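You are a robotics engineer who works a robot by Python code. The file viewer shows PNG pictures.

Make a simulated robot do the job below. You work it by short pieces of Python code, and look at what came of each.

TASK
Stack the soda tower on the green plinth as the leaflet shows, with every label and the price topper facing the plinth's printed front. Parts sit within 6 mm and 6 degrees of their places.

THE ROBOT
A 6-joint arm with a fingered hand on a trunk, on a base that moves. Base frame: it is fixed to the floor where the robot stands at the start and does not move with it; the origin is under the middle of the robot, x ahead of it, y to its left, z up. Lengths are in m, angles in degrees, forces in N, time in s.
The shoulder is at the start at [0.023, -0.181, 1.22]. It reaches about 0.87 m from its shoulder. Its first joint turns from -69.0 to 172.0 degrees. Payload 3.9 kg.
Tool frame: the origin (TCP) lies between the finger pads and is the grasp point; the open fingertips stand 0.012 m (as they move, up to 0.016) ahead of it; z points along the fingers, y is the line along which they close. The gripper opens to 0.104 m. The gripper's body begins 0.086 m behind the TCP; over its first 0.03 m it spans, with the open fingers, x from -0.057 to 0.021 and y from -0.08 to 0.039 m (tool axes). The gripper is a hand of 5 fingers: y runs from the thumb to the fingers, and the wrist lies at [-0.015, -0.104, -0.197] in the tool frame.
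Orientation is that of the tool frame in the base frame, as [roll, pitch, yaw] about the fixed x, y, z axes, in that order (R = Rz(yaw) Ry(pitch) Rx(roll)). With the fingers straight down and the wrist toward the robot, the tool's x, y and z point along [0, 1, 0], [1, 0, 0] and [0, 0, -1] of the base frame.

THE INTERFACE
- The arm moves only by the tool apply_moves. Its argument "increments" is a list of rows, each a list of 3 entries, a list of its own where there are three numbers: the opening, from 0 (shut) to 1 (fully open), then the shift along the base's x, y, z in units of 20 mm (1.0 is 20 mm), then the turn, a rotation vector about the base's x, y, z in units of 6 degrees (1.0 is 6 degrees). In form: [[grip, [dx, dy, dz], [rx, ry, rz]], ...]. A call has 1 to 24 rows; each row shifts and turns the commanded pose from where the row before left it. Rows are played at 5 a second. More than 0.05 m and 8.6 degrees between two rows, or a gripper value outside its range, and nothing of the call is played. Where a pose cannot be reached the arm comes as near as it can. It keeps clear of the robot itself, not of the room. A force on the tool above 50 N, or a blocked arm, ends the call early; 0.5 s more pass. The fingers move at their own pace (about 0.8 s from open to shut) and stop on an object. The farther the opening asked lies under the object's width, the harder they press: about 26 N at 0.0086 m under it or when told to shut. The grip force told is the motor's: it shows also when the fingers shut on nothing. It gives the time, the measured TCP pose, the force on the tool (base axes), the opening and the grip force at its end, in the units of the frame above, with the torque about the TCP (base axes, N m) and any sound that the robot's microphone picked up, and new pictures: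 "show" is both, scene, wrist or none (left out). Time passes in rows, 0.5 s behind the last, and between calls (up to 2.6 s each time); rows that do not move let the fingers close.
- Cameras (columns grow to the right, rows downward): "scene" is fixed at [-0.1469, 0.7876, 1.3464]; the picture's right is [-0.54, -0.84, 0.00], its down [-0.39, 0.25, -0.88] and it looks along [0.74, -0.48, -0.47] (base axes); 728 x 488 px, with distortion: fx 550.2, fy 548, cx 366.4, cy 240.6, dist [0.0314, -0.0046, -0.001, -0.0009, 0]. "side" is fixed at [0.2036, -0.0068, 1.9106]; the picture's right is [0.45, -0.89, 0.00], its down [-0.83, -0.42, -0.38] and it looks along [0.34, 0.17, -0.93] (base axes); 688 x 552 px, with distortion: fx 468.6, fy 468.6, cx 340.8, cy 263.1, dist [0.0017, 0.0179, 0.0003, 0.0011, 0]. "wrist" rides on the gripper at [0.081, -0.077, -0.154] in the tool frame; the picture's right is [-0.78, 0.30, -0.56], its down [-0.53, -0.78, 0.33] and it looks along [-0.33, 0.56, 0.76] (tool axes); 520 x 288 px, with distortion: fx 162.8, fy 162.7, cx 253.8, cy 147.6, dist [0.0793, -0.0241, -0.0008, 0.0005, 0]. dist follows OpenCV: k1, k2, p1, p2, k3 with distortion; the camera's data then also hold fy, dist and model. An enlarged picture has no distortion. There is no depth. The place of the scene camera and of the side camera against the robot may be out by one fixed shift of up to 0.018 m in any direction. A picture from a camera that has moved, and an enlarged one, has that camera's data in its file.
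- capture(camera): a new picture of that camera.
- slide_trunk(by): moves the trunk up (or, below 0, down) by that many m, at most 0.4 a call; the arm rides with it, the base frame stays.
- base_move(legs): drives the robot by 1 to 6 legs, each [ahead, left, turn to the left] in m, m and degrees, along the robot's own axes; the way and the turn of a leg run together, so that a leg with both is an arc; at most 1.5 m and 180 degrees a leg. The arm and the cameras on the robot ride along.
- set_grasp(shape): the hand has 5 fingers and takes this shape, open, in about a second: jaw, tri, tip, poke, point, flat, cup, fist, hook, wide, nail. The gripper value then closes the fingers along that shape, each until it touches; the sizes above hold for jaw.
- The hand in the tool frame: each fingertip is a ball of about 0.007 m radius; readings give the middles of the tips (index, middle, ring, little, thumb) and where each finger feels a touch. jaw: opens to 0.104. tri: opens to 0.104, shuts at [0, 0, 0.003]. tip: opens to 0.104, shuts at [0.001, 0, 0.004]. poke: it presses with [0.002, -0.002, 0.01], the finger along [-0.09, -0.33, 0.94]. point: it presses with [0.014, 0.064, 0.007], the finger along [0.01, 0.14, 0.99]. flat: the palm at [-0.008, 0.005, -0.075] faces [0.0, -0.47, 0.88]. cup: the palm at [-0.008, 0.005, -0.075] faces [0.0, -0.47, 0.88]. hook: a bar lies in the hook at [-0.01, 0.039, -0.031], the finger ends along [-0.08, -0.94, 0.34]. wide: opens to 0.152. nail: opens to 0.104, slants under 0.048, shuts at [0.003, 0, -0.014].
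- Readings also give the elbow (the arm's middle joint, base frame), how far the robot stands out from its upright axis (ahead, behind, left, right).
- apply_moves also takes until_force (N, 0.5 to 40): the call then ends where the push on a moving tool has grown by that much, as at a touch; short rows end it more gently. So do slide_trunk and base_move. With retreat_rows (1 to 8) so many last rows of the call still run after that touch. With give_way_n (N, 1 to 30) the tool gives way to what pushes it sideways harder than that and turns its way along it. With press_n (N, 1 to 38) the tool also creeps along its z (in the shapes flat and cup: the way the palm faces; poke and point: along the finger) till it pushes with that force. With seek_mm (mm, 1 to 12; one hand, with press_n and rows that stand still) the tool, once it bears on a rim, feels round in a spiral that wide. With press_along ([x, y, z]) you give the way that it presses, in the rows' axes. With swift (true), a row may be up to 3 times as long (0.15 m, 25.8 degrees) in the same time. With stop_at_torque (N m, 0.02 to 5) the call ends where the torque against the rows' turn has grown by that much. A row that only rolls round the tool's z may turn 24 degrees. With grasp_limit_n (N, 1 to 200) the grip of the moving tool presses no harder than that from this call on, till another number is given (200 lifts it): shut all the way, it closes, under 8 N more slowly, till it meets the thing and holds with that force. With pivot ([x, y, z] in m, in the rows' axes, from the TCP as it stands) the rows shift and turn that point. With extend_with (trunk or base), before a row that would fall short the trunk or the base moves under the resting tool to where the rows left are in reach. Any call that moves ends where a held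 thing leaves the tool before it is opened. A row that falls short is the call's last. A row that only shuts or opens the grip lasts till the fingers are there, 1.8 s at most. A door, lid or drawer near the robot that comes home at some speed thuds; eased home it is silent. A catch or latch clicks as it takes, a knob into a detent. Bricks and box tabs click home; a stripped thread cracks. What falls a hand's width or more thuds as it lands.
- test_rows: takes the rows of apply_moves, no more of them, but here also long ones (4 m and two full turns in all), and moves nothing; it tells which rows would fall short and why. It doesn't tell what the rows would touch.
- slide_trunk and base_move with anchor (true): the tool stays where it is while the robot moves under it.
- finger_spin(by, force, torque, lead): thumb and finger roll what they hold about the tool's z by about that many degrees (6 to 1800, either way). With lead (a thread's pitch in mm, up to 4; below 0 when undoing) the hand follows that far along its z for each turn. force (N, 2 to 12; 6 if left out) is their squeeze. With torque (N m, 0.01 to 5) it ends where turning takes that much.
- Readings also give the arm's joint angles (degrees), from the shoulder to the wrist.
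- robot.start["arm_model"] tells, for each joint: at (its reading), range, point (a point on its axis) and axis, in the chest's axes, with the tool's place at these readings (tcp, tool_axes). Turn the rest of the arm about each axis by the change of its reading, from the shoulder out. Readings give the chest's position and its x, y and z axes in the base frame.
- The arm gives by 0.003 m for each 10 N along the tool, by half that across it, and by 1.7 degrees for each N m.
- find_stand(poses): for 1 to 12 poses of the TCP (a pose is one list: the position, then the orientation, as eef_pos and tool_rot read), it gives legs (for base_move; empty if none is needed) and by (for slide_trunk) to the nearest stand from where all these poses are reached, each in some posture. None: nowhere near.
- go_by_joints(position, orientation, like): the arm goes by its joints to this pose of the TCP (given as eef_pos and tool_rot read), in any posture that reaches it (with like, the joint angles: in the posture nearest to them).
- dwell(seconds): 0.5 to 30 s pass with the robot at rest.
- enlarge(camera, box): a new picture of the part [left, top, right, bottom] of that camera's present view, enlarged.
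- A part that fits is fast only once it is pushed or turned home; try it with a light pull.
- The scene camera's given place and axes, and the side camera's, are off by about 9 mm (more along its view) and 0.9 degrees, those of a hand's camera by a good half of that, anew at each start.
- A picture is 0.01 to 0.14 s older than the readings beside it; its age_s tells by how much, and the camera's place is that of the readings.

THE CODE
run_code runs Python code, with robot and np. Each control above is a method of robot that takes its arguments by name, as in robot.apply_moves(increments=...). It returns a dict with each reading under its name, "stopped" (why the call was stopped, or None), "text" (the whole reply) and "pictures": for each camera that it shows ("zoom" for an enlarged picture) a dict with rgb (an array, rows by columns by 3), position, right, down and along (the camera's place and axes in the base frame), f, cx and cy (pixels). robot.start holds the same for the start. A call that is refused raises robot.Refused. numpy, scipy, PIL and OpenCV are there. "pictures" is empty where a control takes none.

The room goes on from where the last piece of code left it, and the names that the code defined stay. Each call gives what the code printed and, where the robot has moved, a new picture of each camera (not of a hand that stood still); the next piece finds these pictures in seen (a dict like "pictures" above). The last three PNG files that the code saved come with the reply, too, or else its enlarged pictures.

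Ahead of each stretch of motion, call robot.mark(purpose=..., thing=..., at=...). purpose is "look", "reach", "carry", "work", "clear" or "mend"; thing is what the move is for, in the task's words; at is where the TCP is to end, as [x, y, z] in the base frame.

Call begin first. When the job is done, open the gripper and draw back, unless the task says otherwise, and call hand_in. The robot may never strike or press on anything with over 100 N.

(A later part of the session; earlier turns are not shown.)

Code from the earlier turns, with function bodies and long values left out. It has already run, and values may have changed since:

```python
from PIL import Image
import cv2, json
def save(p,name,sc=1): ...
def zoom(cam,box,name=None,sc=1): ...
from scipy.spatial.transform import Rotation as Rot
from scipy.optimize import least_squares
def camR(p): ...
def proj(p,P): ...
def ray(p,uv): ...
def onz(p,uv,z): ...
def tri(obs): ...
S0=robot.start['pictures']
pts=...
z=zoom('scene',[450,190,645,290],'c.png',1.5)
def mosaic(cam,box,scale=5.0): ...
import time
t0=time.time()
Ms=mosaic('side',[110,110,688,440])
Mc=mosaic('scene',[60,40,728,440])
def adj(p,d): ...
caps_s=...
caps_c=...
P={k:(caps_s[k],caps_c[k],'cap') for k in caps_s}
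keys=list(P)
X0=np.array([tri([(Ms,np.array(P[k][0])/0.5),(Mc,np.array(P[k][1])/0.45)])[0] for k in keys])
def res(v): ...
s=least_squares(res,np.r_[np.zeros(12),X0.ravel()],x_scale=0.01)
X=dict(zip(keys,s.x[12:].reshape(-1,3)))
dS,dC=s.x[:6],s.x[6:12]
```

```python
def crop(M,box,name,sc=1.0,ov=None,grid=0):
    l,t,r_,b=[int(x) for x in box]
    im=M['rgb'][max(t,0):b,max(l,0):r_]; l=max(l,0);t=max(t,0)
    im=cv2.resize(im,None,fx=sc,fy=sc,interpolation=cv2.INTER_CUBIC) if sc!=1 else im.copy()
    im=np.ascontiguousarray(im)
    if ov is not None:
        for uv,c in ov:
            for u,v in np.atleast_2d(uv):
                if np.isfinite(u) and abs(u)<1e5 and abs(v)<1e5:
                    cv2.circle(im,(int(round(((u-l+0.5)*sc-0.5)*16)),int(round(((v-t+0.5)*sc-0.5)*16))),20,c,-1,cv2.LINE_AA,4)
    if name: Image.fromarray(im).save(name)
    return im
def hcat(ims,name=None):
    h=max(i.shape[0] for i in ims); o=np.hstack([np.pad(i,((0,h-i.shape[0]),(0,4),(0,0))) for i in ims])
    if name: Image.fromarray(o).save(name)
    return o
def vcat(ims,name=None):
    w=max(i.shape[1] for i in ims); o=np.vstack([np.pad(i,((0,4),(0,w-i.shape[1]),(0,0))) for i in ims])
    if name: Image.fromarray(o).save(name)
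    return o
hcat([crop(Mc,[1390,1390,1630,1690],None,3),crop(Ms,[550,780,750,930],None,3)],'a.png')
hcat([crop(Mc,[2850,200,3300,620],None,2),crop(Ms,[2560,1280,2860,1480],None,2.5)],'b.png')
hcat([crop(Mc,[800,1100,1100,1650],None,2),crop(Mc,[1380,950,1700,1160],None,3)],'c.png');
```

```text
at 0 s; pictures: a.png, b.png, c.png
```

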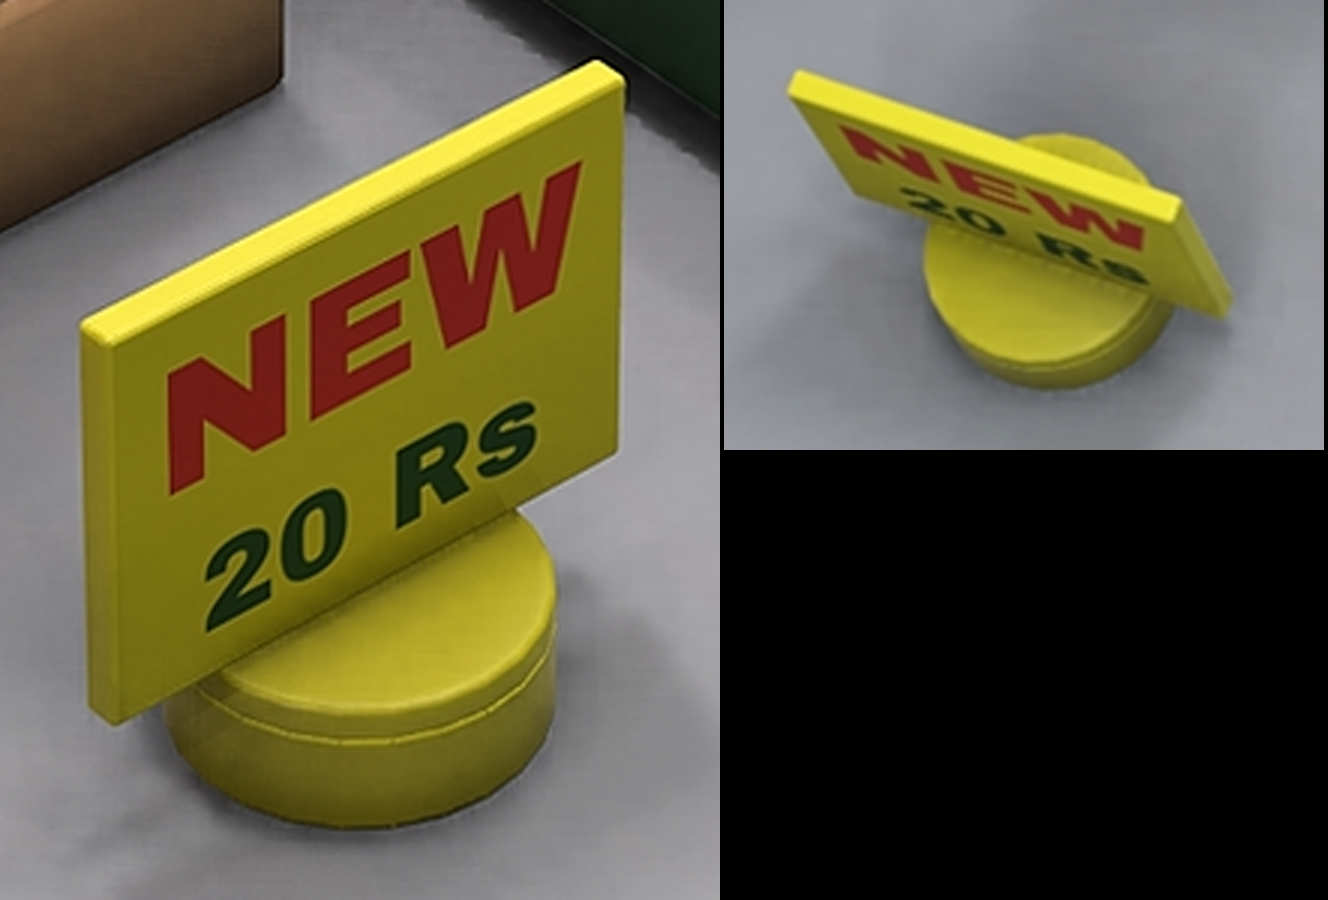

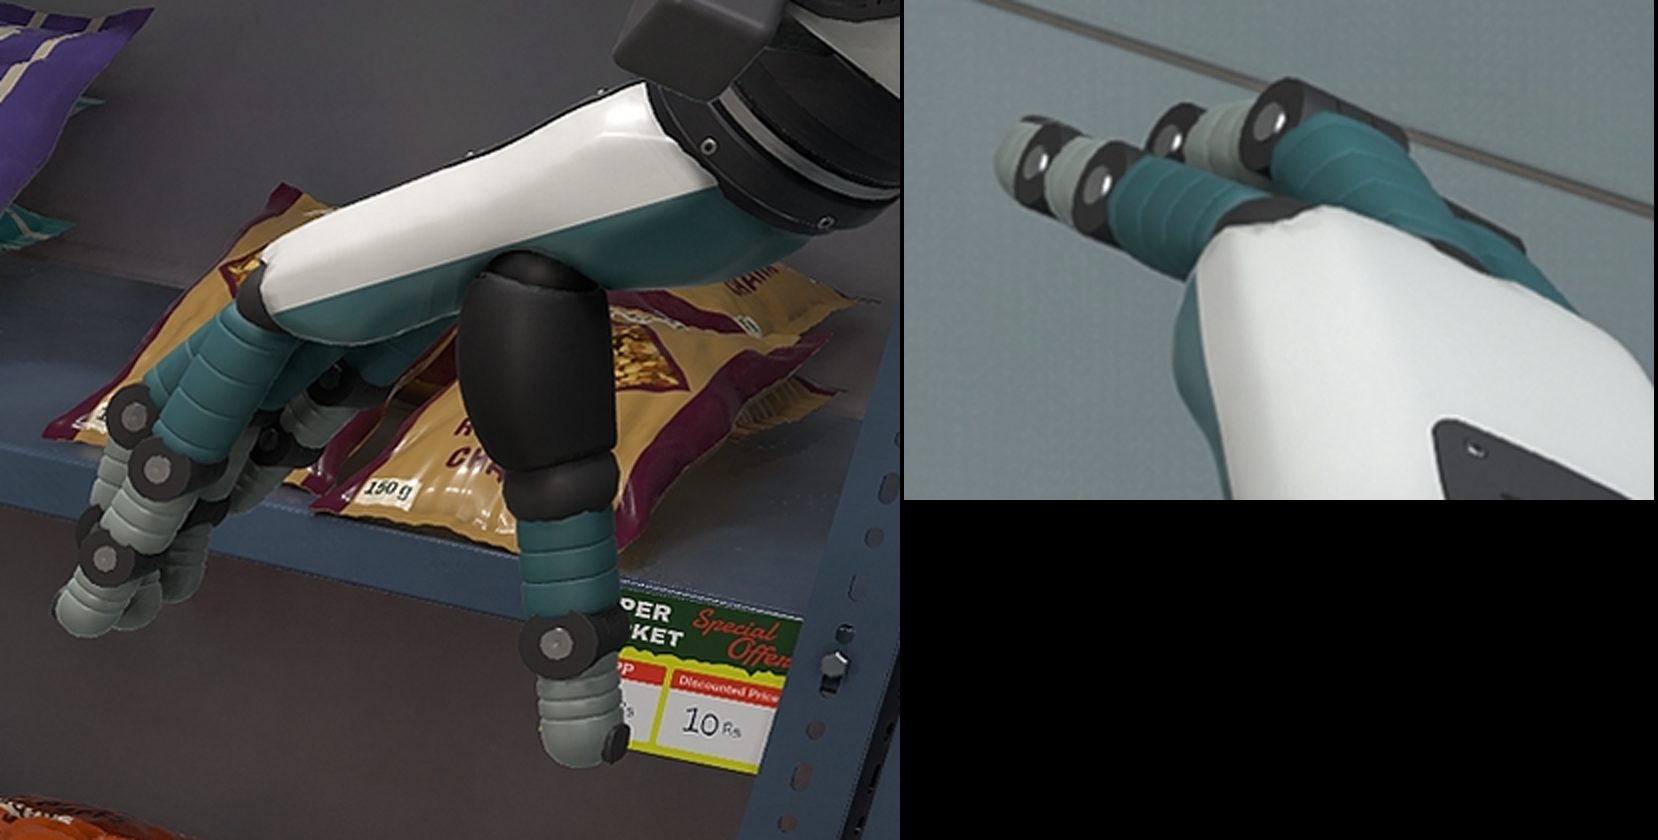

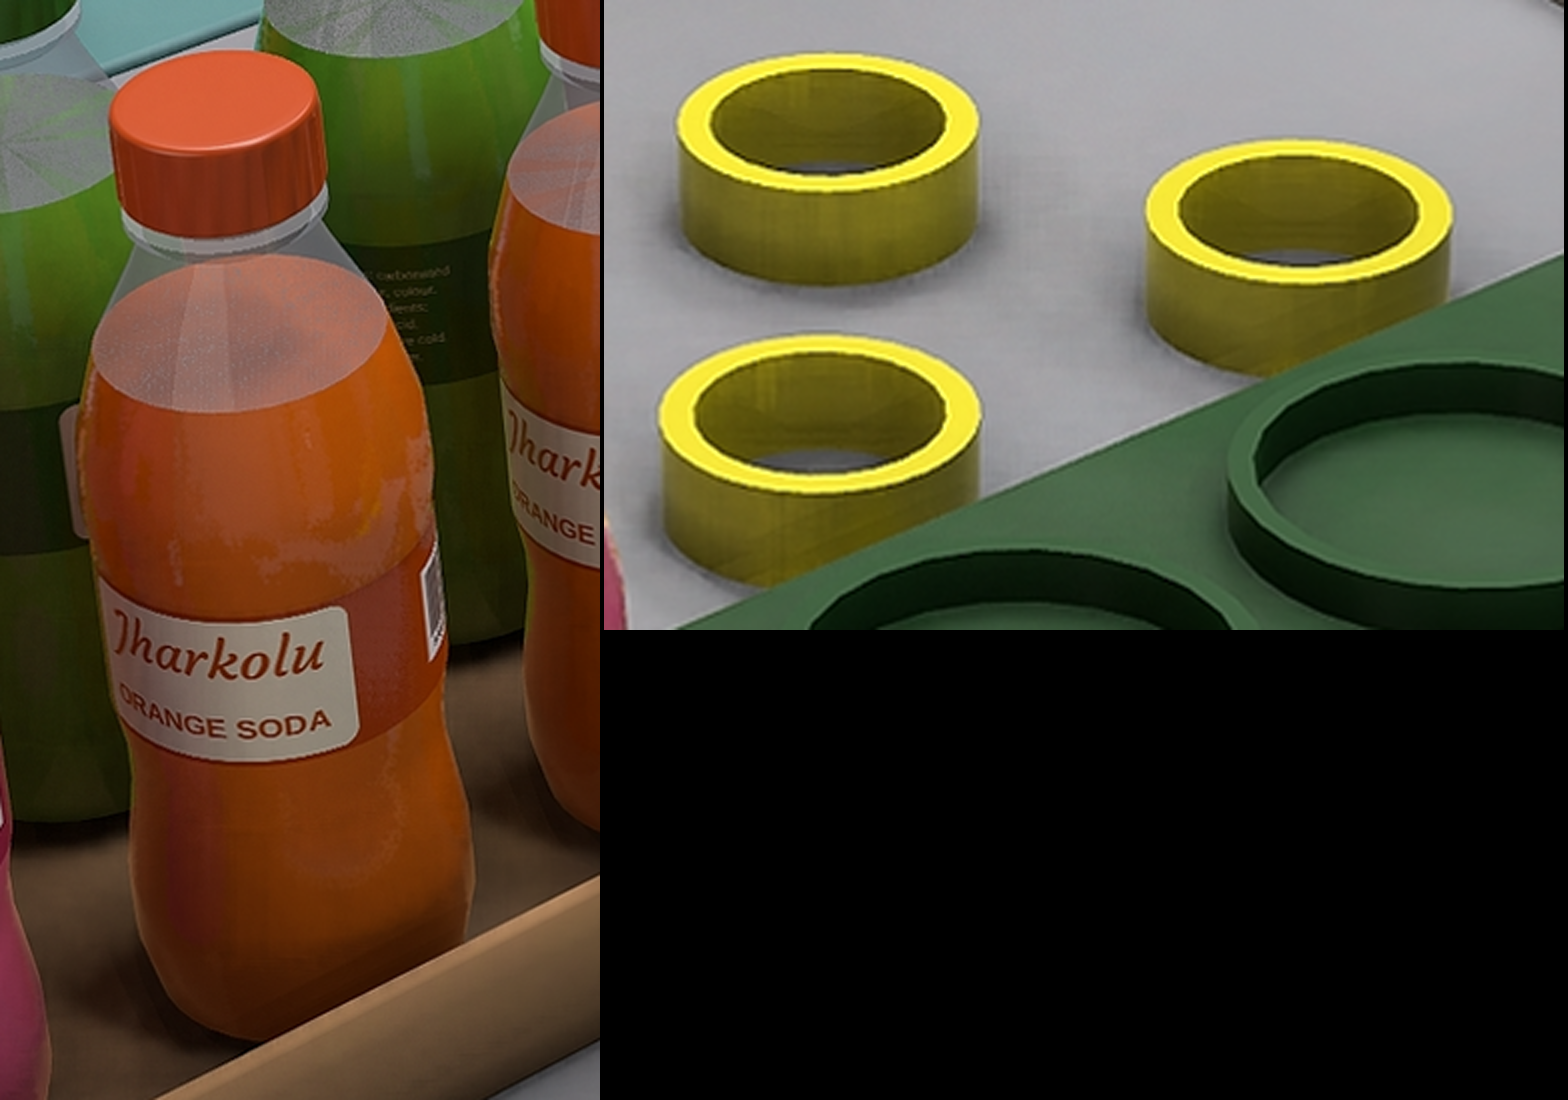

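```python
from scipy.ndimage import map_coordinates, gaussian_filter
def smooth(M,s=0.8):
    if 'sm' not in M: M['sm']=np.stack([gaussian_filter(M['rgb'][...,i].astype(np.float32),s) for i in range(3)])
    return M['sm']
def edges(M,uv,nrm,rng=4,thr=4):
    sm=smooth(M); t=np.arange(-rng-1,rng+1.01,0.25)
    U=uv[:,0,None]+nrm[:,0,None]*t; V=uv[:,1,None]+nrm[:,1,None]*t
    I=np.stack([map_coordinates(sm[i],[V,U],order=1,mode='nearest') for i in range(3)],-1)
    G=np.linalg.norm(I[:,4:]-I[:,:-4],axis=-1); tt=t[2:-2]
    W=G*np.exp(-0.5*(tt/(rng*1.2))**2)
    j=W.argmax(1); n=np.arange(len(j))
    ok=(j>0)&(j<len(tt)-1)&(G[n,j]>thr)
    jj=np.clip(j,1,len(tt)-2); a,b,c=G[n,jj-1],G[n,jj],G[n,jj+1]
    off=np.clip(0.5*(a-c)/np.minimum(a-2*b+c,-1e-6),-1,1)*0.25
    h,w=sm.shape[1:]; ok&=(uv[:,0]>3)&(uv[:,0]<w-4)&(uv[:,1]>3)&(uv[:,1]<h-4)
    return uv+nrm*(tt[jj]+off)[:,None],ok
def circ(c,r,a0=0,a1=360,n=36):
    a=np.radians(np.linspace(a0,a1,n,endpoint=(a1-a0)<360)); 
    return np.c_[c[0]+r*np.cos(a),c[1]+r*np.sin(a),np.full(n,c[2])],np.c_[-np.sin(a),np.cos(a),0*a]
def seg(a,b,n=20,m=0.06):
    a=np.array(a);b=np.array(b);t=np.linspace(m,1-m,n)[:,None]; return a+(b-a)*t,np.tile((b-a)/np.linalg.norm(b-a),(n,1))
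def loc(c,yaw,x,y,z):
    cs,sn=np.cos(yaw),np.sin(yaw); return np.array([c[0]+cs*x-sn*y,c[1]+sn*x+cs*y,z])
def fit(par,free,curves,cams,prior=None,rngs=(6,4,3,2),sig=0.5,verbose=True):
    # curves(par)-> list of (camkey,P,T); cams(par)-> dict camkey->cam
    par=dict(par); sz=[np.size(par[k]) for k in free]
    def unpack(v):
        p=dict(par);i=0
        for k,s in zip(free,sz):
            p[k]=v[i:i+s] if np.ndim(par[k]) else v[i]; i+=s
        return p
    def gather(p):
        d={}
        for ck,Pn,T in curves(p): d.setdefault(ck,[]).append((Pn,T))
        return {k:(np.vstack([a for a,b in v]),np.vstack([b for a,b in v])) for k,v in d.items()}
    v=np.concatenate([np.atleast_1d(par[k]) for k in free]).astype(float)
    C0=cams(par)
    for rg in rngs:
        p=unpack(v); C=cams(p); obs={}
        for ck,(Pn,T) in gather(p).items():
            uv=proj(C[ck],Pn); tt=proj(C[ck],Pn+T*1e-4)-uv; tt/=np.linalg.norm(tt,axis=1)[:,None]+1e-12; nr=np.c_[-tt[:,1],tt[:,0]]
            e,ok=edges(C0[ck].get('src',C0[ck]),uv,nr,rg); obs[ck]=(e,nr,ok)
        def rs(v):
            p=unpack(v);C=cams(p);r=[]
            for ck,(Pn,T) in gather(p).items():
                e,nr,ok=obs[ck]; r.append((((proj(C[ck],Pn)-e)*nr).sum(1))[ok]/sig)
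            r=np.concatenate(r); r=np.sign(r)*np.sqrt(2*np.log1p(r*r/2))
            if prior: r=np.r_[r,prior(p)]
            return r
        s=least_squares(rs,v,x_scale=0.003,max_nfev=15); v=s.x
        if verbose: print('rng',rg,'n',len(s.fun),'rms',np.sqrt(np.mean(s.fun**2)).round(3))
    p=unpack(v); return p,gather(p)
def cadj(M,d):
    smooth(M); q=adj(M,d); q['src']=M; return q
As,Ac=cadj(Ms,dS),cadj(Mc,dC)
# quick measures
print('plinth ring', tri([(As,np.array([556,417])/0.5),(Ac,np.array([813,532])/0.45)]))
print(onz(As,np.array([[556,417],[587,417],[584,417],[457,462],[652,372]])/0.5,0.793))
print('S ring',tri([(As,np.array([767,515])/0.5),(Ac,np.array([1003,476])/0.45)]),onz(As,np.array([[767,515],[799,515],[795,515]])/0.5,0.773))
print('L',onz(As,np.array([[953,545],[1032,570],[937,621],[1018,647]])/0.5,0.773))
print('col',onz(As,np.array([[574.5,210],[595,210],[590,210]])/0.5,0.771))
print('cap',onz(As,np.array([[373,262],[389,262]])/0.5,0.9208))
def Rtool(rpy): return Rot.from_euler('xyz',rpy,degrees=True).as_matrix()
st=robot.start; R0=Rtool(st['tool_rot']); tips=np.array(st['eef_pos'])+np.array(st['fingertips'])@R0.T
print(tips, proj(Ac,tips),proj(As,tips))
hcat([crop(Mc,[2850,200,3300,620],None,2,[(proj(Ac,tips),(255,0,0))]),crop(Ms,[2560,1280,2860,1480],None,2.5,[(proj(As,tips),(255,0,0))])],'b.png');
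```

```text
plinth ring (array([0.5639, 0.2103, 0.7934]), [np.float64(0.0011930769506023038), np.float64(0.001193076950602347)])
[[0.563  0.2096 0.793 ]
 [0.5773 0.1813 0.793 ]
 [0.5759 0.1841 0.793 ]
 [0.4748 0.2764 0.793 ]
 [0.6524 0.1436 0.793 ]]
S ring (array([ 0.5717, -0.0241,  0.7754]), [np.float64(0.0006804417675083744), np.float64(0.0006804417675084615)]) [[ 0.5719 -0.0245  0.773 ]
 [ 0.5865 -0.0532  0.773 ]
 [ 0.5846 -0.0496  0.773 ]]
L [[ 0.6273 -0.202   0.773 ]
 [ 0.6386 -0.2802  0.773 ]
 [ 0.5488 -0.2142  0.773 ]
 [ 0.5605 -0.2924  0.773 ]]
col [[0.8002 0.3095 0.771 ]
 [0.8106 0.2889 0.771 ]
 [0.8081 0.2939 0.771 ]]
cap [[0.5831 0.4147 0.9208]
 [0.5901 0.401  0.9208]]
[[ 0.5905 -0.4639  0.936 ]
 [ 0.5904 -0.4813  0.9351]
 [ 0.5905 -0.4983  0.9383]
 [ 0.5882 -0.514   0.9574]
 [ 0.4727 -0.4694  0.9372]] [[2896.7015  516.1886]
 [2918.1408  512.1515]
 [2940.3759  500.0597]
 [2973.2113  458.0248]
 [3141.4164  578.0734]] [[2598.6433 1351.7459]
 [2639.9623 1372.0078]
 [2686.6658 1390.0907]
 [2754.122  1407.4971]
 [2540.3556 1631.7478]]
at 0 s; pictures: b.png
```

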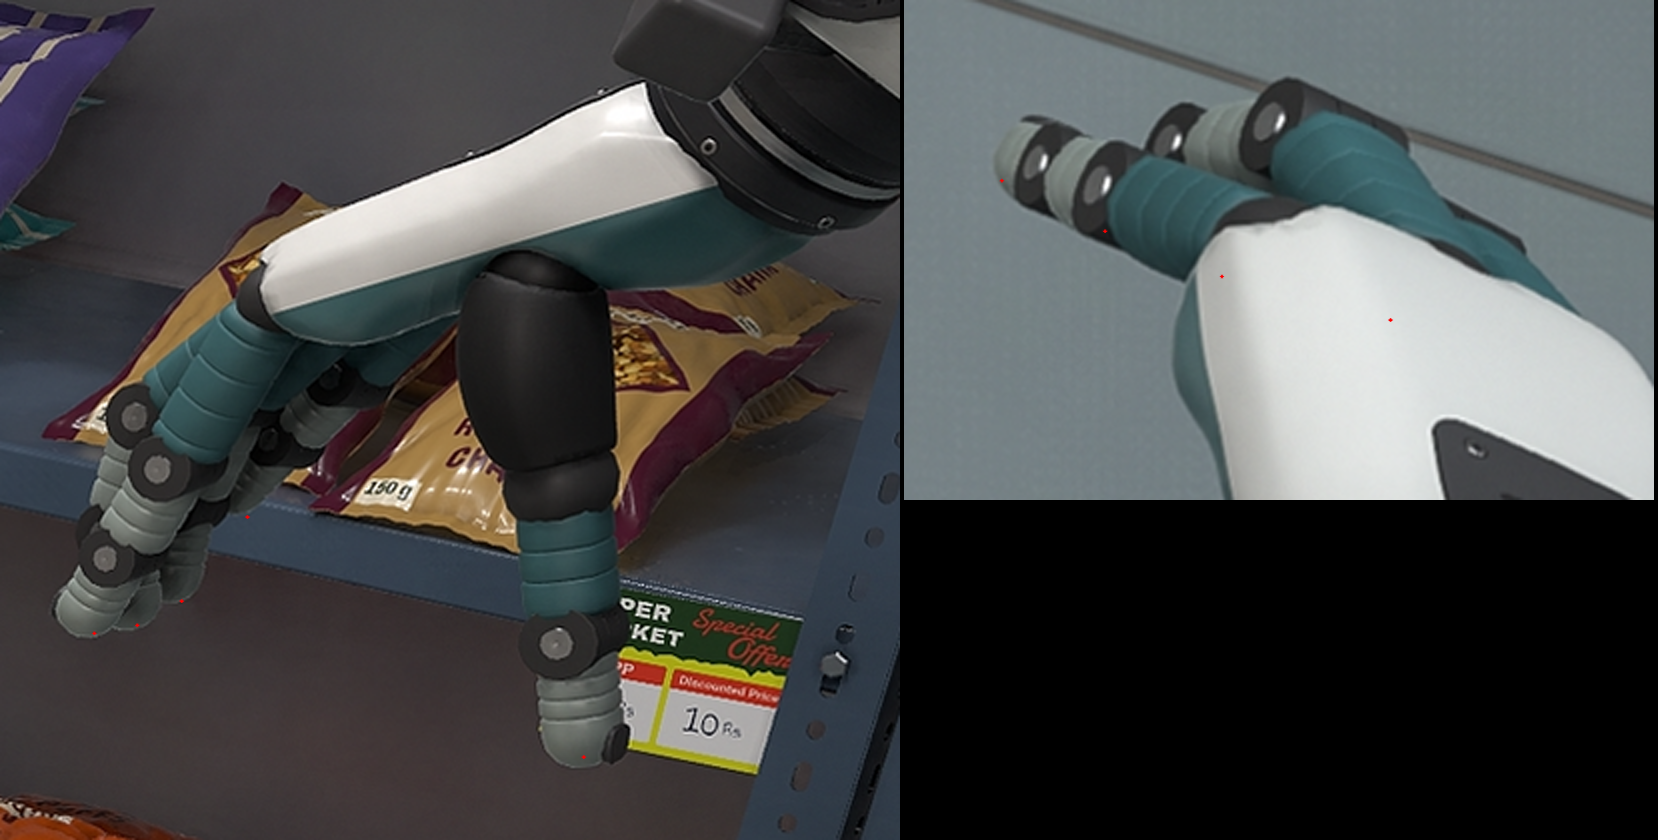

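```python
par=dict(dS=dS.copy(),dC=dC.copy(),zt=0.755,
 pc=np.array([0.5652,0.2096]),pyaw=np.radians(8.1),pa=0.1246,pz=0.7848,ps=0.0785,pro=0.0318,pri=0.0286,prh=0.008,
 Lc=np.array([0.594,-0.247]),Lyaw=np.radians(8.8),La=0.108,tz=0.765,Ls=0.0394,tro=0.0322,tri=0.0282,trh=0.008,
 Sc=np.array([0.5723,-0.0248]),Syaw=np.radians(7.4),Sa=0.069,
 cz=0.771,cro=0.023,cri=0.0177,capz=0.9208,capr=0.0153)
for i,k in enumerate([[0.8002,0.3095],[0.8127,0.22],[0.7362,0.2674],[0.751,0.1764]]): par['co%d'%i]=np.array(k)
for k in caps_s: par['k'+k]=X[k][:2].copy()
def curves0(p):
    C=[]
    def sq(c,yaw,a,z,sides):
        cs=[loc(c,yaw,*xy,z) for xy in [(-a,a),(-a,-a),(a,-a),(a,a)]] # FL FR BR BL
        for ck,idx in sides.items():
            for i in idx: C.append((ck,*seg(cs[i],cs[(i+1)%4],30)))
    sq(p['pc'],p['pyaw'],p['pa'],p['pz'],{'s':[0,1,2,3],'c':[0,1,2,3]})
    sq(p['Lc'],p['Lyaw'],p['La'],p['tz'],{'s':[1,2,3],'c':[1,2]})
    sq(p['Sc'],p['Syaw'],p['Sa'],p['tz'],{'s':[1,2,3],'c':[1,2]})
    for i in (-1,0,1):
        for j in (-1,0,1):
            c=loc(p['pc'],p['pyaw'],i*p['ps'],j*p['ps'],p['pz']+p['prh'])
            C.append(('s',*circ(c,p['pri'],-50,90,12)));C.append(('s',*circ(c,p['pro'],150,260,10)))
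            C.append(('c',*circ(c,p['pri'],-110,30,12)));C.append(('c',*circ(c,p['pro'],80,210,12)))
    cs=[loc(p['Lc'],p['Lyaw'],i*p['Ls'],j*p['Ls'],p['tz']+p['trh']) for i in(-1,1) for j in (-1,1)]+[loc(p['Sc'],0,0,0,p['tz']+p['trh'])]
    for c in cs:
        C.append(('s',*circ(c,p['tri'],-80,30,12)));C.append(('s',*circ(c,p['tro'],110,200,12)))
        C.append(('c',*circ(c,p['tri'],-120,20,12)));C.append(('c',*circ(c,p['tro'],60,190,12)))
        C.append(('c',*circ(c-[0,0,p['trh']],p['tro'],60,190,12)))
    for i in range(4):
        c=np.r_[p['co%d'%i],p['cz']]
        for ck in 'sc':
            if ck=='c' and i==0: continue
            C.append((ck,*circ(c,p['cro'],n=24)));C.append((ck,*circ(c,p['cri'],n=24)))
    for k in caps_s:
        c=np.r_[p['k'+k],p['capz']]
        for ck in 'sc': C.append((ck,*circ(c,p['capr'],n=24)))
    return C
cams0=lambda p:{'s':cadj(Ms,p['dS']),'c':cadj(Mc,p['dC'])}
anch=[('c',Mc,tips[0],(2893.0,503.5),1.5),('c',Mc,tips[4],(3140.5,567.5),2.5),('s',Ms,tips[0],(2605,1345),2.5)]
def prior0(p):
    r=[p['dS'][:3]/0.009,p['dS'][3:]/0.009,p['dC'][:3]/0.009,p['dC'][3:]/0.009,(p['dS'][:3]-p['dC'][:3])/0.008]
    for ck,M,Pt,uv,sg in anch: r.append((proj(adj(M,p['dS' if ck=='s' else 'dC']),Pt)[0]-uv)/sg)
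    return np.concatenate(r)
t0=time.time()
free=[k for k in par if k!='zt']
# first without anchors for association
par1,G=fit(par,free,curves0,cams0,lambda p:np.r_[(p['dS']-dS)/0.003,(p['dC']-dC)/0.003],rngs=(5,3,2))
print(time.time()-t0)
for k in par1: print(k,np.round(par1[k],4))
C=cams0(par1)
crop(Ms,[750,350,2300,1520],'a.png',1,[(proj(C['s'],G['s'][0]),(255,0,0))]); crop(Mc,[1200,780,2900,1560],'b.png',1,[(proj(C['c'],G['c'][0]),(255,0,0))]);
```

```text
rng 5 n 2215 rms 0.827
rng 3 n 2269 rms 0.688
rng 2 n 2270 rms 0.639
35.32181668281555
dS [-0.0042  0.0026  0.0058  0.0045  0.0055 -0.    ]
dC [ 0.0043 -0.0025 -0.0057 -0.0063 -0.0048  0.005 ]
zt 0.755
pc [0.5571 0.21  ]
pyaw 0.1388
pa 0.1243
pz 0.7871
ps 0.0783
pro 0.0322
pri 0.0284
prh 0.0081
Lc [ 0.5857 -0.2454]
Lyaw 0.1499
La 0.1081
tz 0.7687
Ls 0.0391
tro 0.0318
tri 0.0287
trh 0.0081
Sc [ 0.5641 -0.024 ]
Syaw 0.1231
Sa 0.0689
cz 0.7732
cro 0.0226
cri 0.0177
capz 0.9232
capr 0.015
co0 [0.7912 0.3085]
co1 [0.8028 0.2189]
co2 [0.727  0.2662]
co3 [0.7413 0.1752]
kf1 [0.5276 0.7067]
kf2 [0.5438 0.6341]
kf3 [0.5515 0.5602]
kf4 [0.5633 0.4868]
kf5 [0.5753 0.4136]
km1 [0.6009 0.7186]
km2 [0.6133 0.6469]
km3 [0.6248 0.572 ]
km4 [0.6367 0.4987]
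km5 [0.6486 0.4254]
kb1 [0.6742 0.7305]
kb2 [0.6862 0.6572]
kb3 [0.6981 0.5838]
kb5 [0.7219 0.4372]
at 0 s; pictures: a.png, b.png
```

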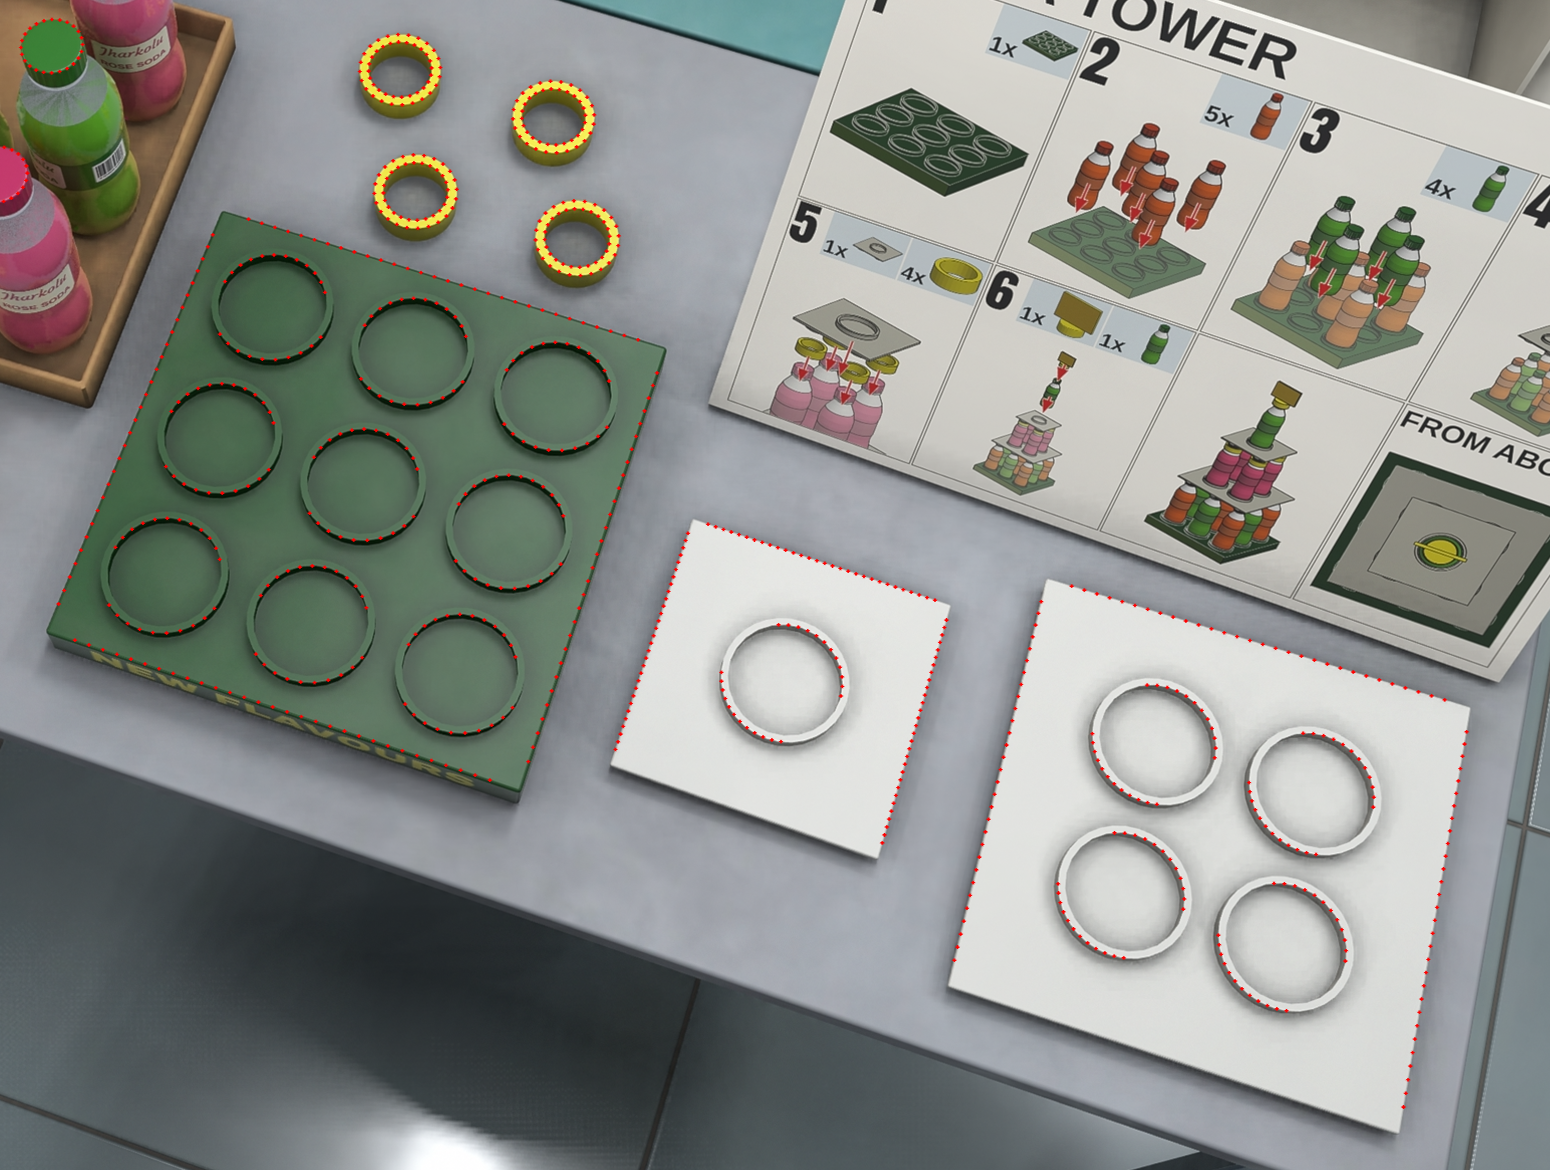

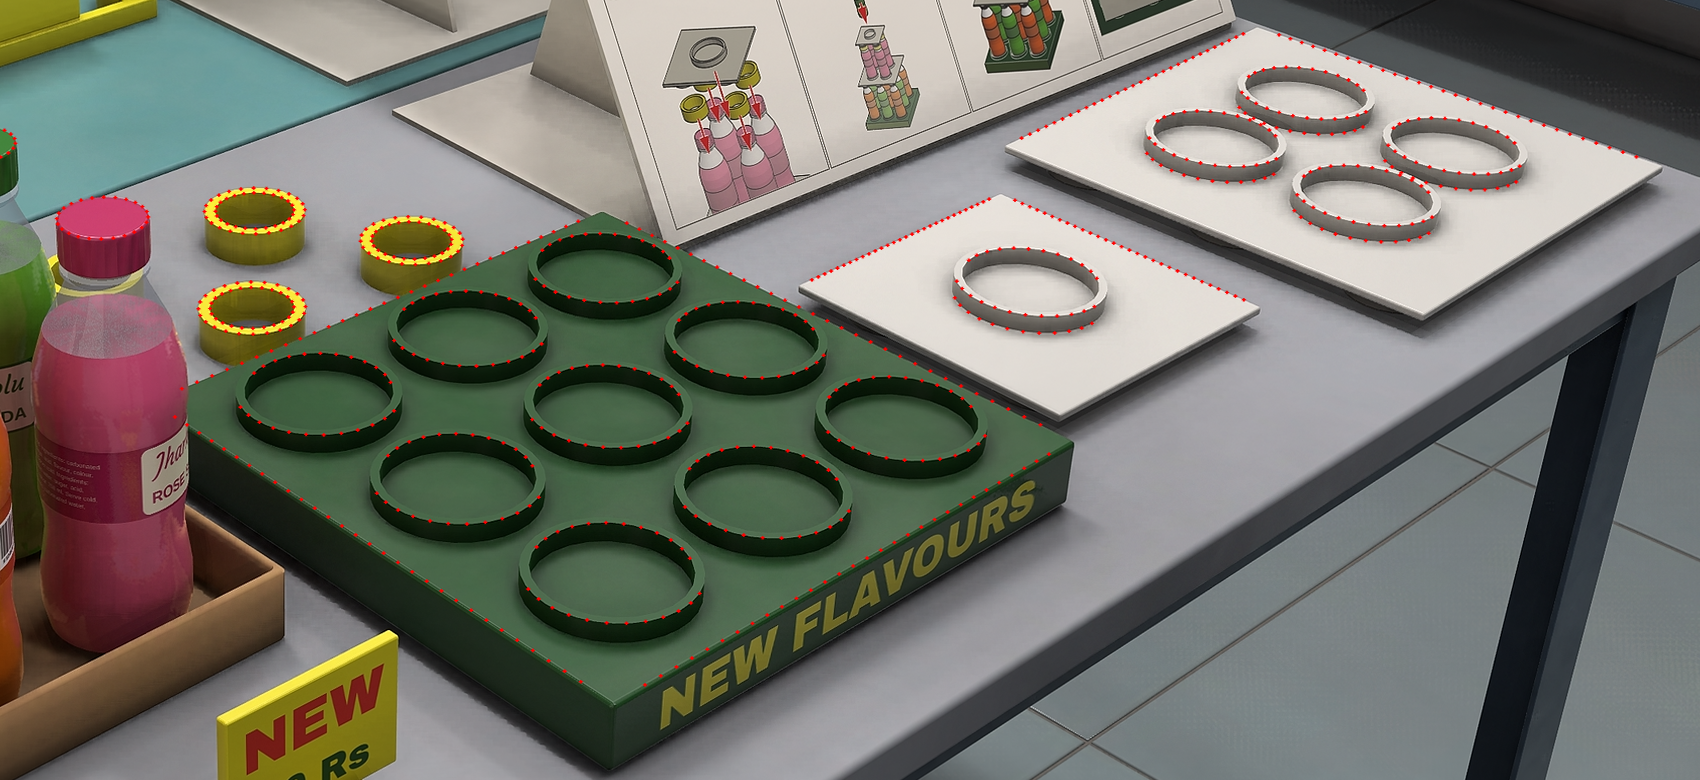

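```python
# gauge: similarity (scale s, yaw, t) about c0 applied to the fitted world
c0=np.array([0.56,0.21,0.8])
def gaugeP(g,Pw): return c0+(1+g[4])*Rot.from_rotvec([g[5],g[6],g[3]]).apply(np.asarray(Pw)-c0)+g[:3]
def gaugeD(g,cam,d):
    pos=gaugeP(g,S0[cam]['position']+d[:3]); rv=(Rot.from_rotvec([g[5],g[6],g[3]])*Rot.from_rotvec(d[3:])).as_rotvec()
    return np.r_[pos-S0[cam]['position'],rv]
def resg(g):
    p=dict(dS=gaugeD(g,'side',par1['dS']),dC=gaugeD(g,'scene',par1['dC']))
    return np.r_[prior0(p),g[5:7]/0.0015,(g[4]-0.002)/0.004]
s=least_squares(resg,np.zeros(7),x_scale=0.01); g=s.x; print(g,s.fun.round(1))
C=cams0(par1)
def unwrap(cam,xy,z0,z1,r=0.0265,ppd=2.0,a0=60,a1=300):
    # columns: azimuth (deg, ccw from +x), which reads left to right for a viewer outside
    a=np.radians(np.arange(a0,a1,1/ppd)); dz=r*np.radians(1/ppd); zz=np.arange(z1,z0,-dz)
    A,Z=np.meshgrid(a,zz); Pw=np.stack([xy[0]+r*np.cos(A),xy[1]+r*np.sin(A),Z],-1).reshape(-1,3)
    uv=proj(cam,Pw).reshape(*A.shape,2).astype(np.float32)
    im=cv2.remap(cam['rgb'],uv[...,0],uv[...,1],cv2.INTER_CUBIC)
    v=cam['position'][:2]-np.array(xy); vis=(np.cos(a)*v[0]+np.sin(a)*v[1])>r+0.1*np.linalg.norm(v)
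    im[:,~vis]=0
    return im
def ticks(im,a0,ppd,label=''):
    im=np.ascontiguousarray(np.pad(im,((14,0),(0,0),(0,0))))
    for a in range(int(np.ceil(a0/10)*10),int(a0+im.shape[1]/ppd),10):
        x=int((a-a0)*ppd); cv2.line(im,(x,10),(x,16),(255,255,255),1)
        if a%30==0: cv2.putText(im,str(a),(x-12,9),cv2.FONT_HERSHEY_PLAIN,0.8,(255,255,0),1)
    cv2.putText(im,label,(2,30),cv2.FONT_HERSHEY_PLAIN,1.2,(255,255,255),1)
    return im
rows=[]
for k in caps_s:
    rows.append(hcat([ticks(unwrap(C[ck],par1['k'+k],par1['capz']-0.112,par1['capz']-0.062,ppd=2.5,a0=80,a1=320),80,2.5,k+ck) for ck in 'sc']))
vcat(rows[:5],'a.png');vcat(rows[5:10],'b.png');vcat(rows[10:],'c.png')
print('basket',onz(S0['side'],[(162,337),(243,358),(205,467),(119,440)],0.1))
print('table',onz(C['s'],np.array([[7,412],[1091,785],[214,47]])/0.5,0.757))
print('wall',onz(S0['side'],[(163,305),(30,550)],0.0))
print('base rim',onz(S0['side'],[(320,421),(400,490)],0.25))
```

```text
[ 0.0044 -0.0015 -0.0074  0.0012  0.0024  0.0007  0.0004] [ 0.  -0.1  0.1  0.6  0.7  0.1  0.7 -0.4 -1.2 -0.6 -0.5  0.7 -0.8  0.4  1.5  0.2  0.3 -0.9 -0.5  0.1  0.5  0.5  0.3  0.1]
basket [[ 0.2618  0.8097  0.1   ]
 [ 0.3358  0.4837  0.1   ]
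 [-0.0538  0.402   0.1   ]
 [-0.119   0.728   0.1   ]]
table [[ 0.3092  0.7383  0.757 ]
 [ 0.4679 -0.3982  0.757 ]
 [ 0.8036  0.8048  0.757 ]]
wall [[ 0.3807  0.9313 -0.    ]
 [-0.5617  0.8228  0.    ]]
base rim [[ 0.2619  0.1016  0.25  ]
 [ 0.1939 -0.2234  0.25  ]]
at 0 s; pictures: a.png, b.png, c.png
```

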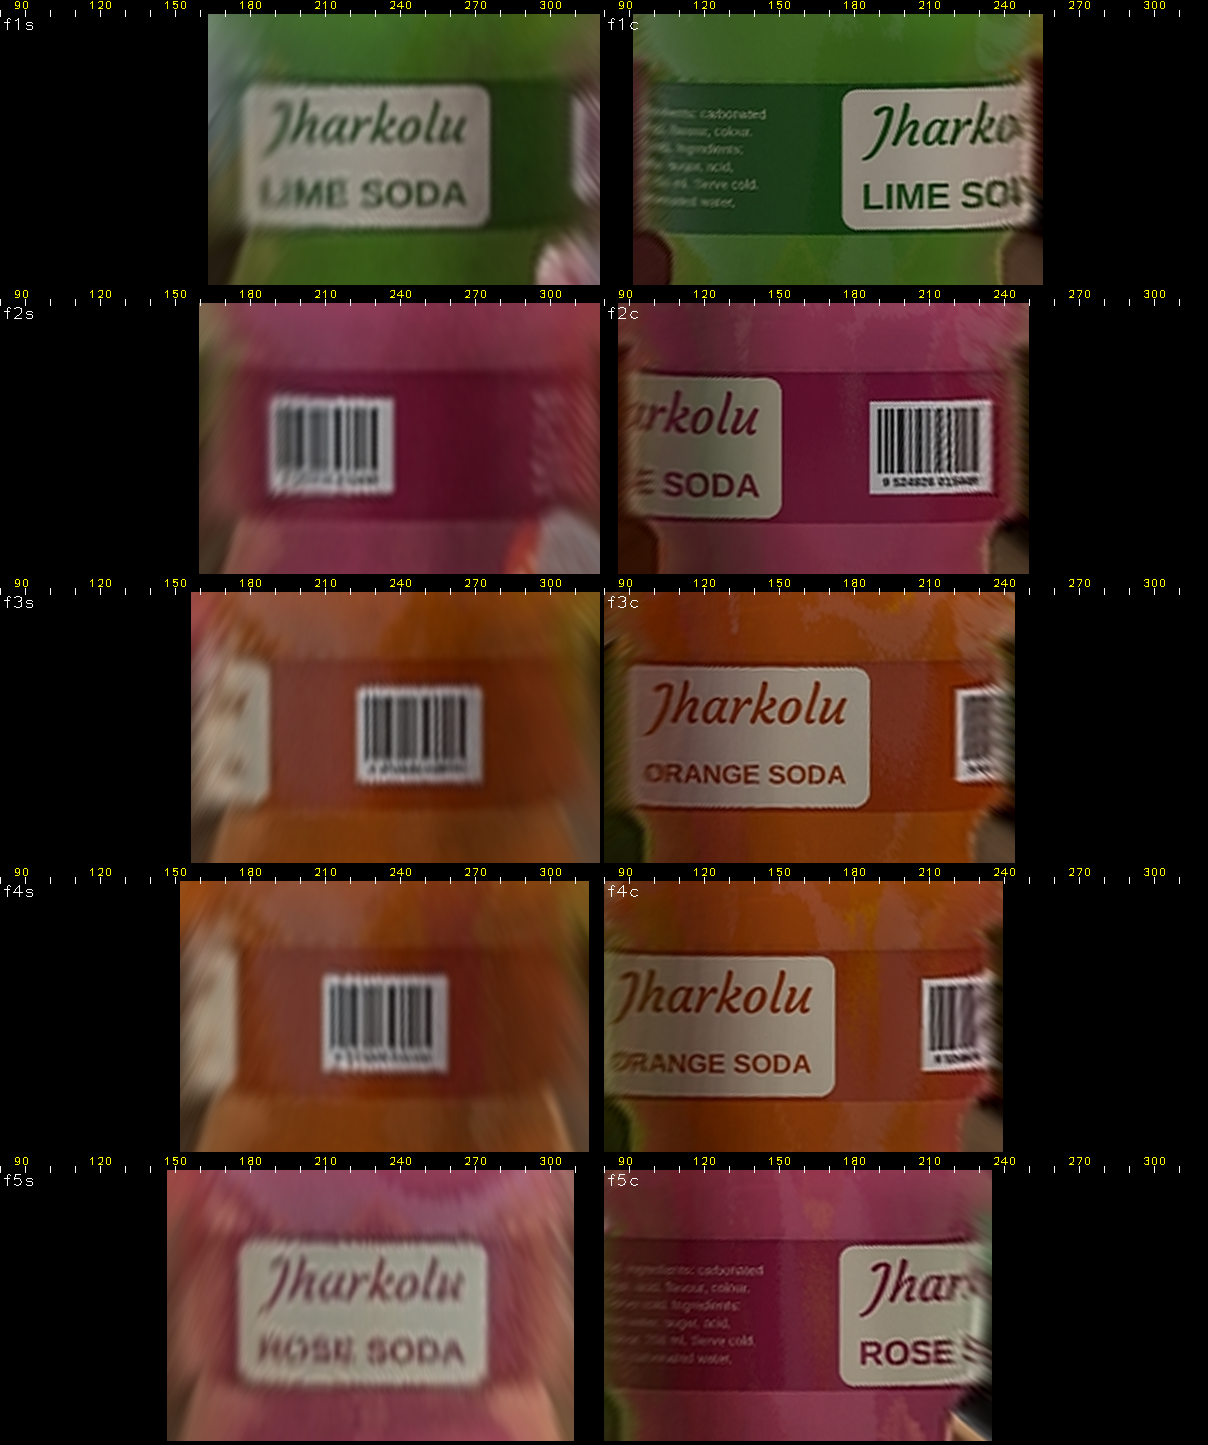

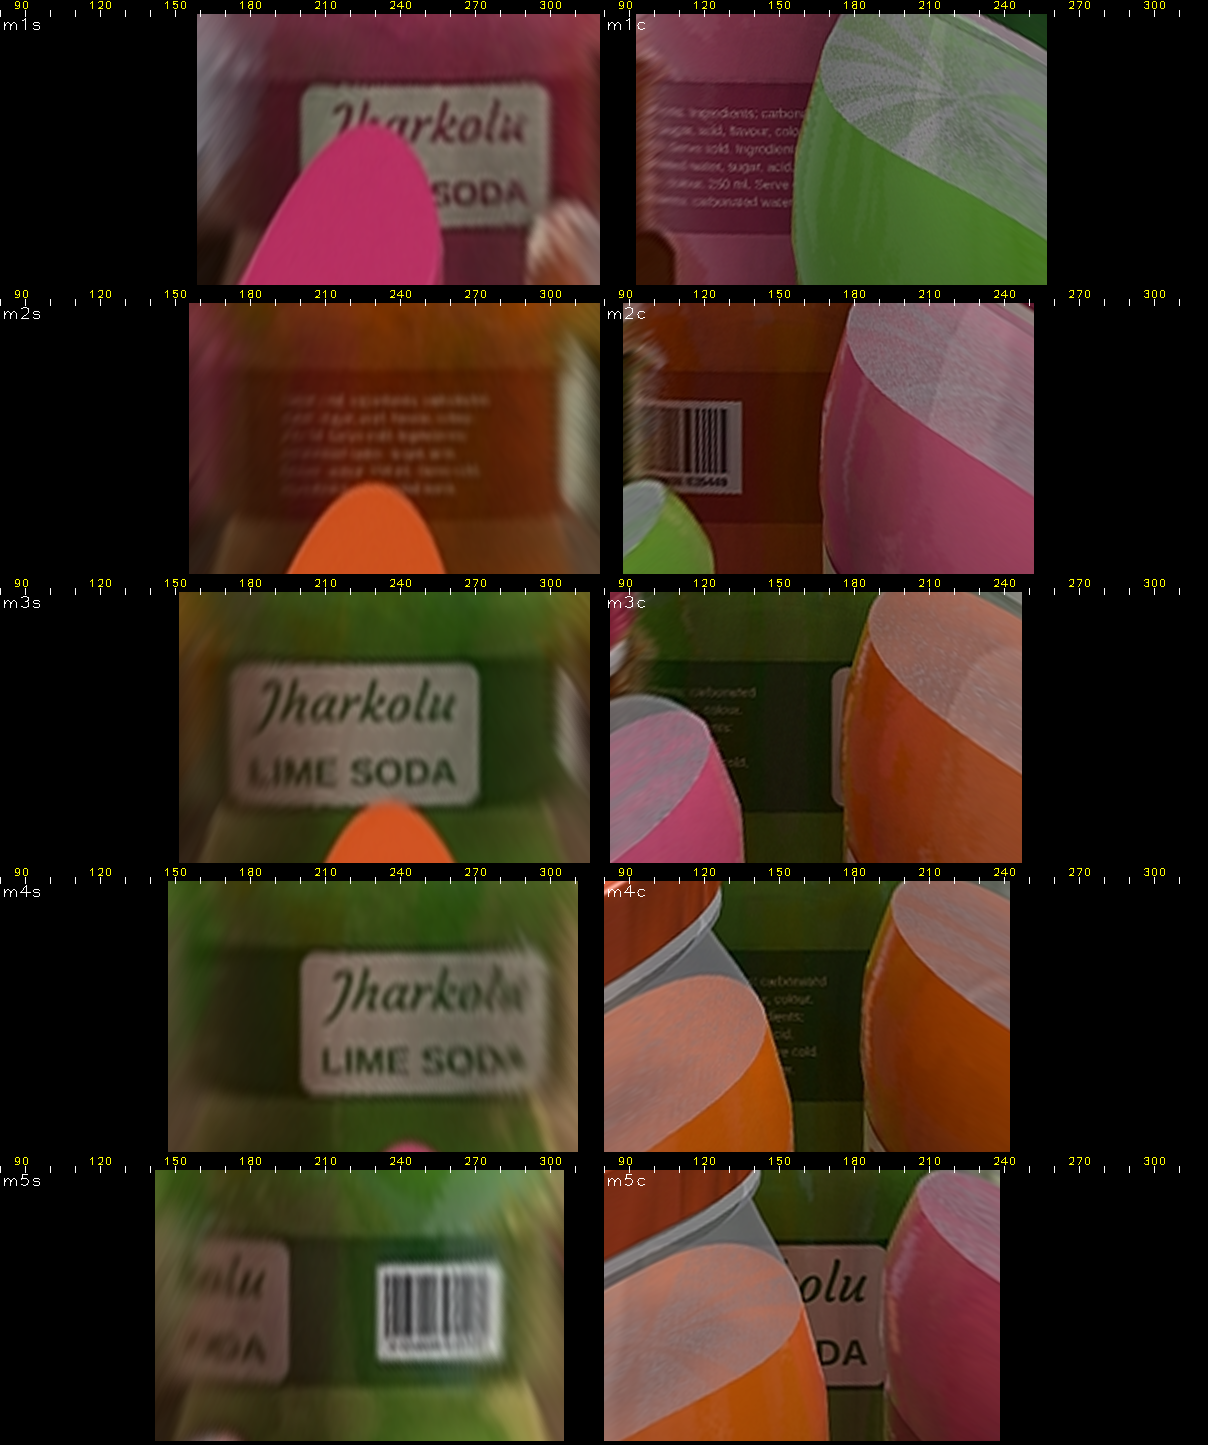

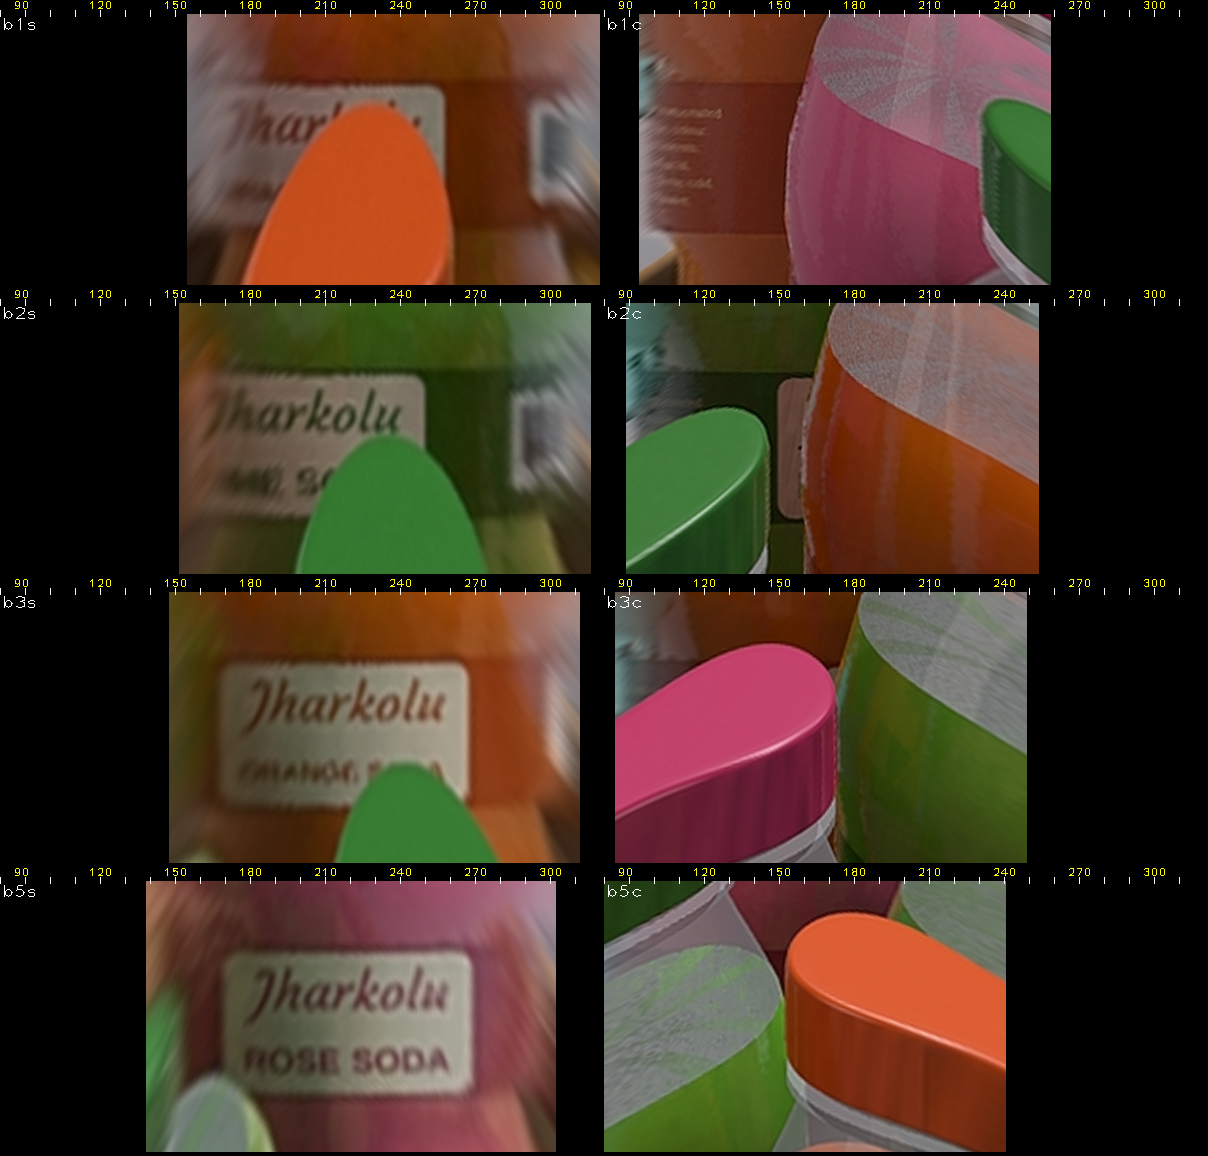

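```python
lab=dict(f1=225.6,f2=101.5,f3=137,f4=123.2,f5=225,m1=250.2,m2=359,m3=221.5,m4=250.3,m5=145.7,b1=207.7,b2=199.8,b3=217.6,b5=219.4)
zb=zoom('side',[100,310,420,552],'a.png',1.6)
def pose(p,psi): return [float(p[0]),float(p[1]),float(p[2]),180.0,0.0,90.0+psi]
for ps in [[pose([0.68,0.73,0.91],45)],[pose([0.68,0.73,0.91],45),pose([0.56,0.21,0.95],25)],[pose([0.68,0.73,0.91],45),pose([0.56,0.21,0.95],25),pose([0.59,-0.245,0.77],0)],[pose([0.56,0.21,1.33],8)]]:
    r=robot.find_stand(poses=ps); print(r['text'])
print(robot.start['text'])
```

```text
legs: [[0.15, 0.15, 0.0], [0.0, 0.0, 90.0]]
by: -0.2
legs: [[0.225, 0.15, 0.0], [0.0, 0.0, 90.0]]
by: -0.3
legs: None
by: None
legs: [[0.0, 0.0, 30.0]]
by: 0.1
clock: 0.0
eef_pos: [0.5317, -0.4701, 0.9388]
tool_rot: [-179.8, 0.0, 90.0]
force: [-0.3, 0.4, -0.7]
wrist_torque: [0.01, 0.03, -0.01]
finger_gap: 0.1035
grip_force: 0.1
shape: jaw
fingertips: [[0.0062, 0.0588, 0.0026], [-0.0112, 0.0587, 0.0035], [-0.0282, 0.0588, 0.0003], [-0.0439, 0.0564, -0.0188], [0.0007, -0.059, 0.0018]]
joint angles: [26.1, 45.3, 0.0, 94.8, 44.5, -79.8, 3.4]
elbow: [0.1433, -0.4151, 1.0182]
trunk travel left (down, up): [-0.325, 0.132]
robot x, y, heading: [0.0051, 0.0016, 0.1]
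stands out: [0.608, 0.284, 0.284, 0.533]
chest position: [-0.0158, -0.0039, 1.2209]
chest axes: [[0.9988, 0.0002, -0.0485], [0.0, 1.0, 0.0037], [0.0485, -0.0037, 0.9988]]
at 0 s; pictures: scene, wrist, side, a.png
```

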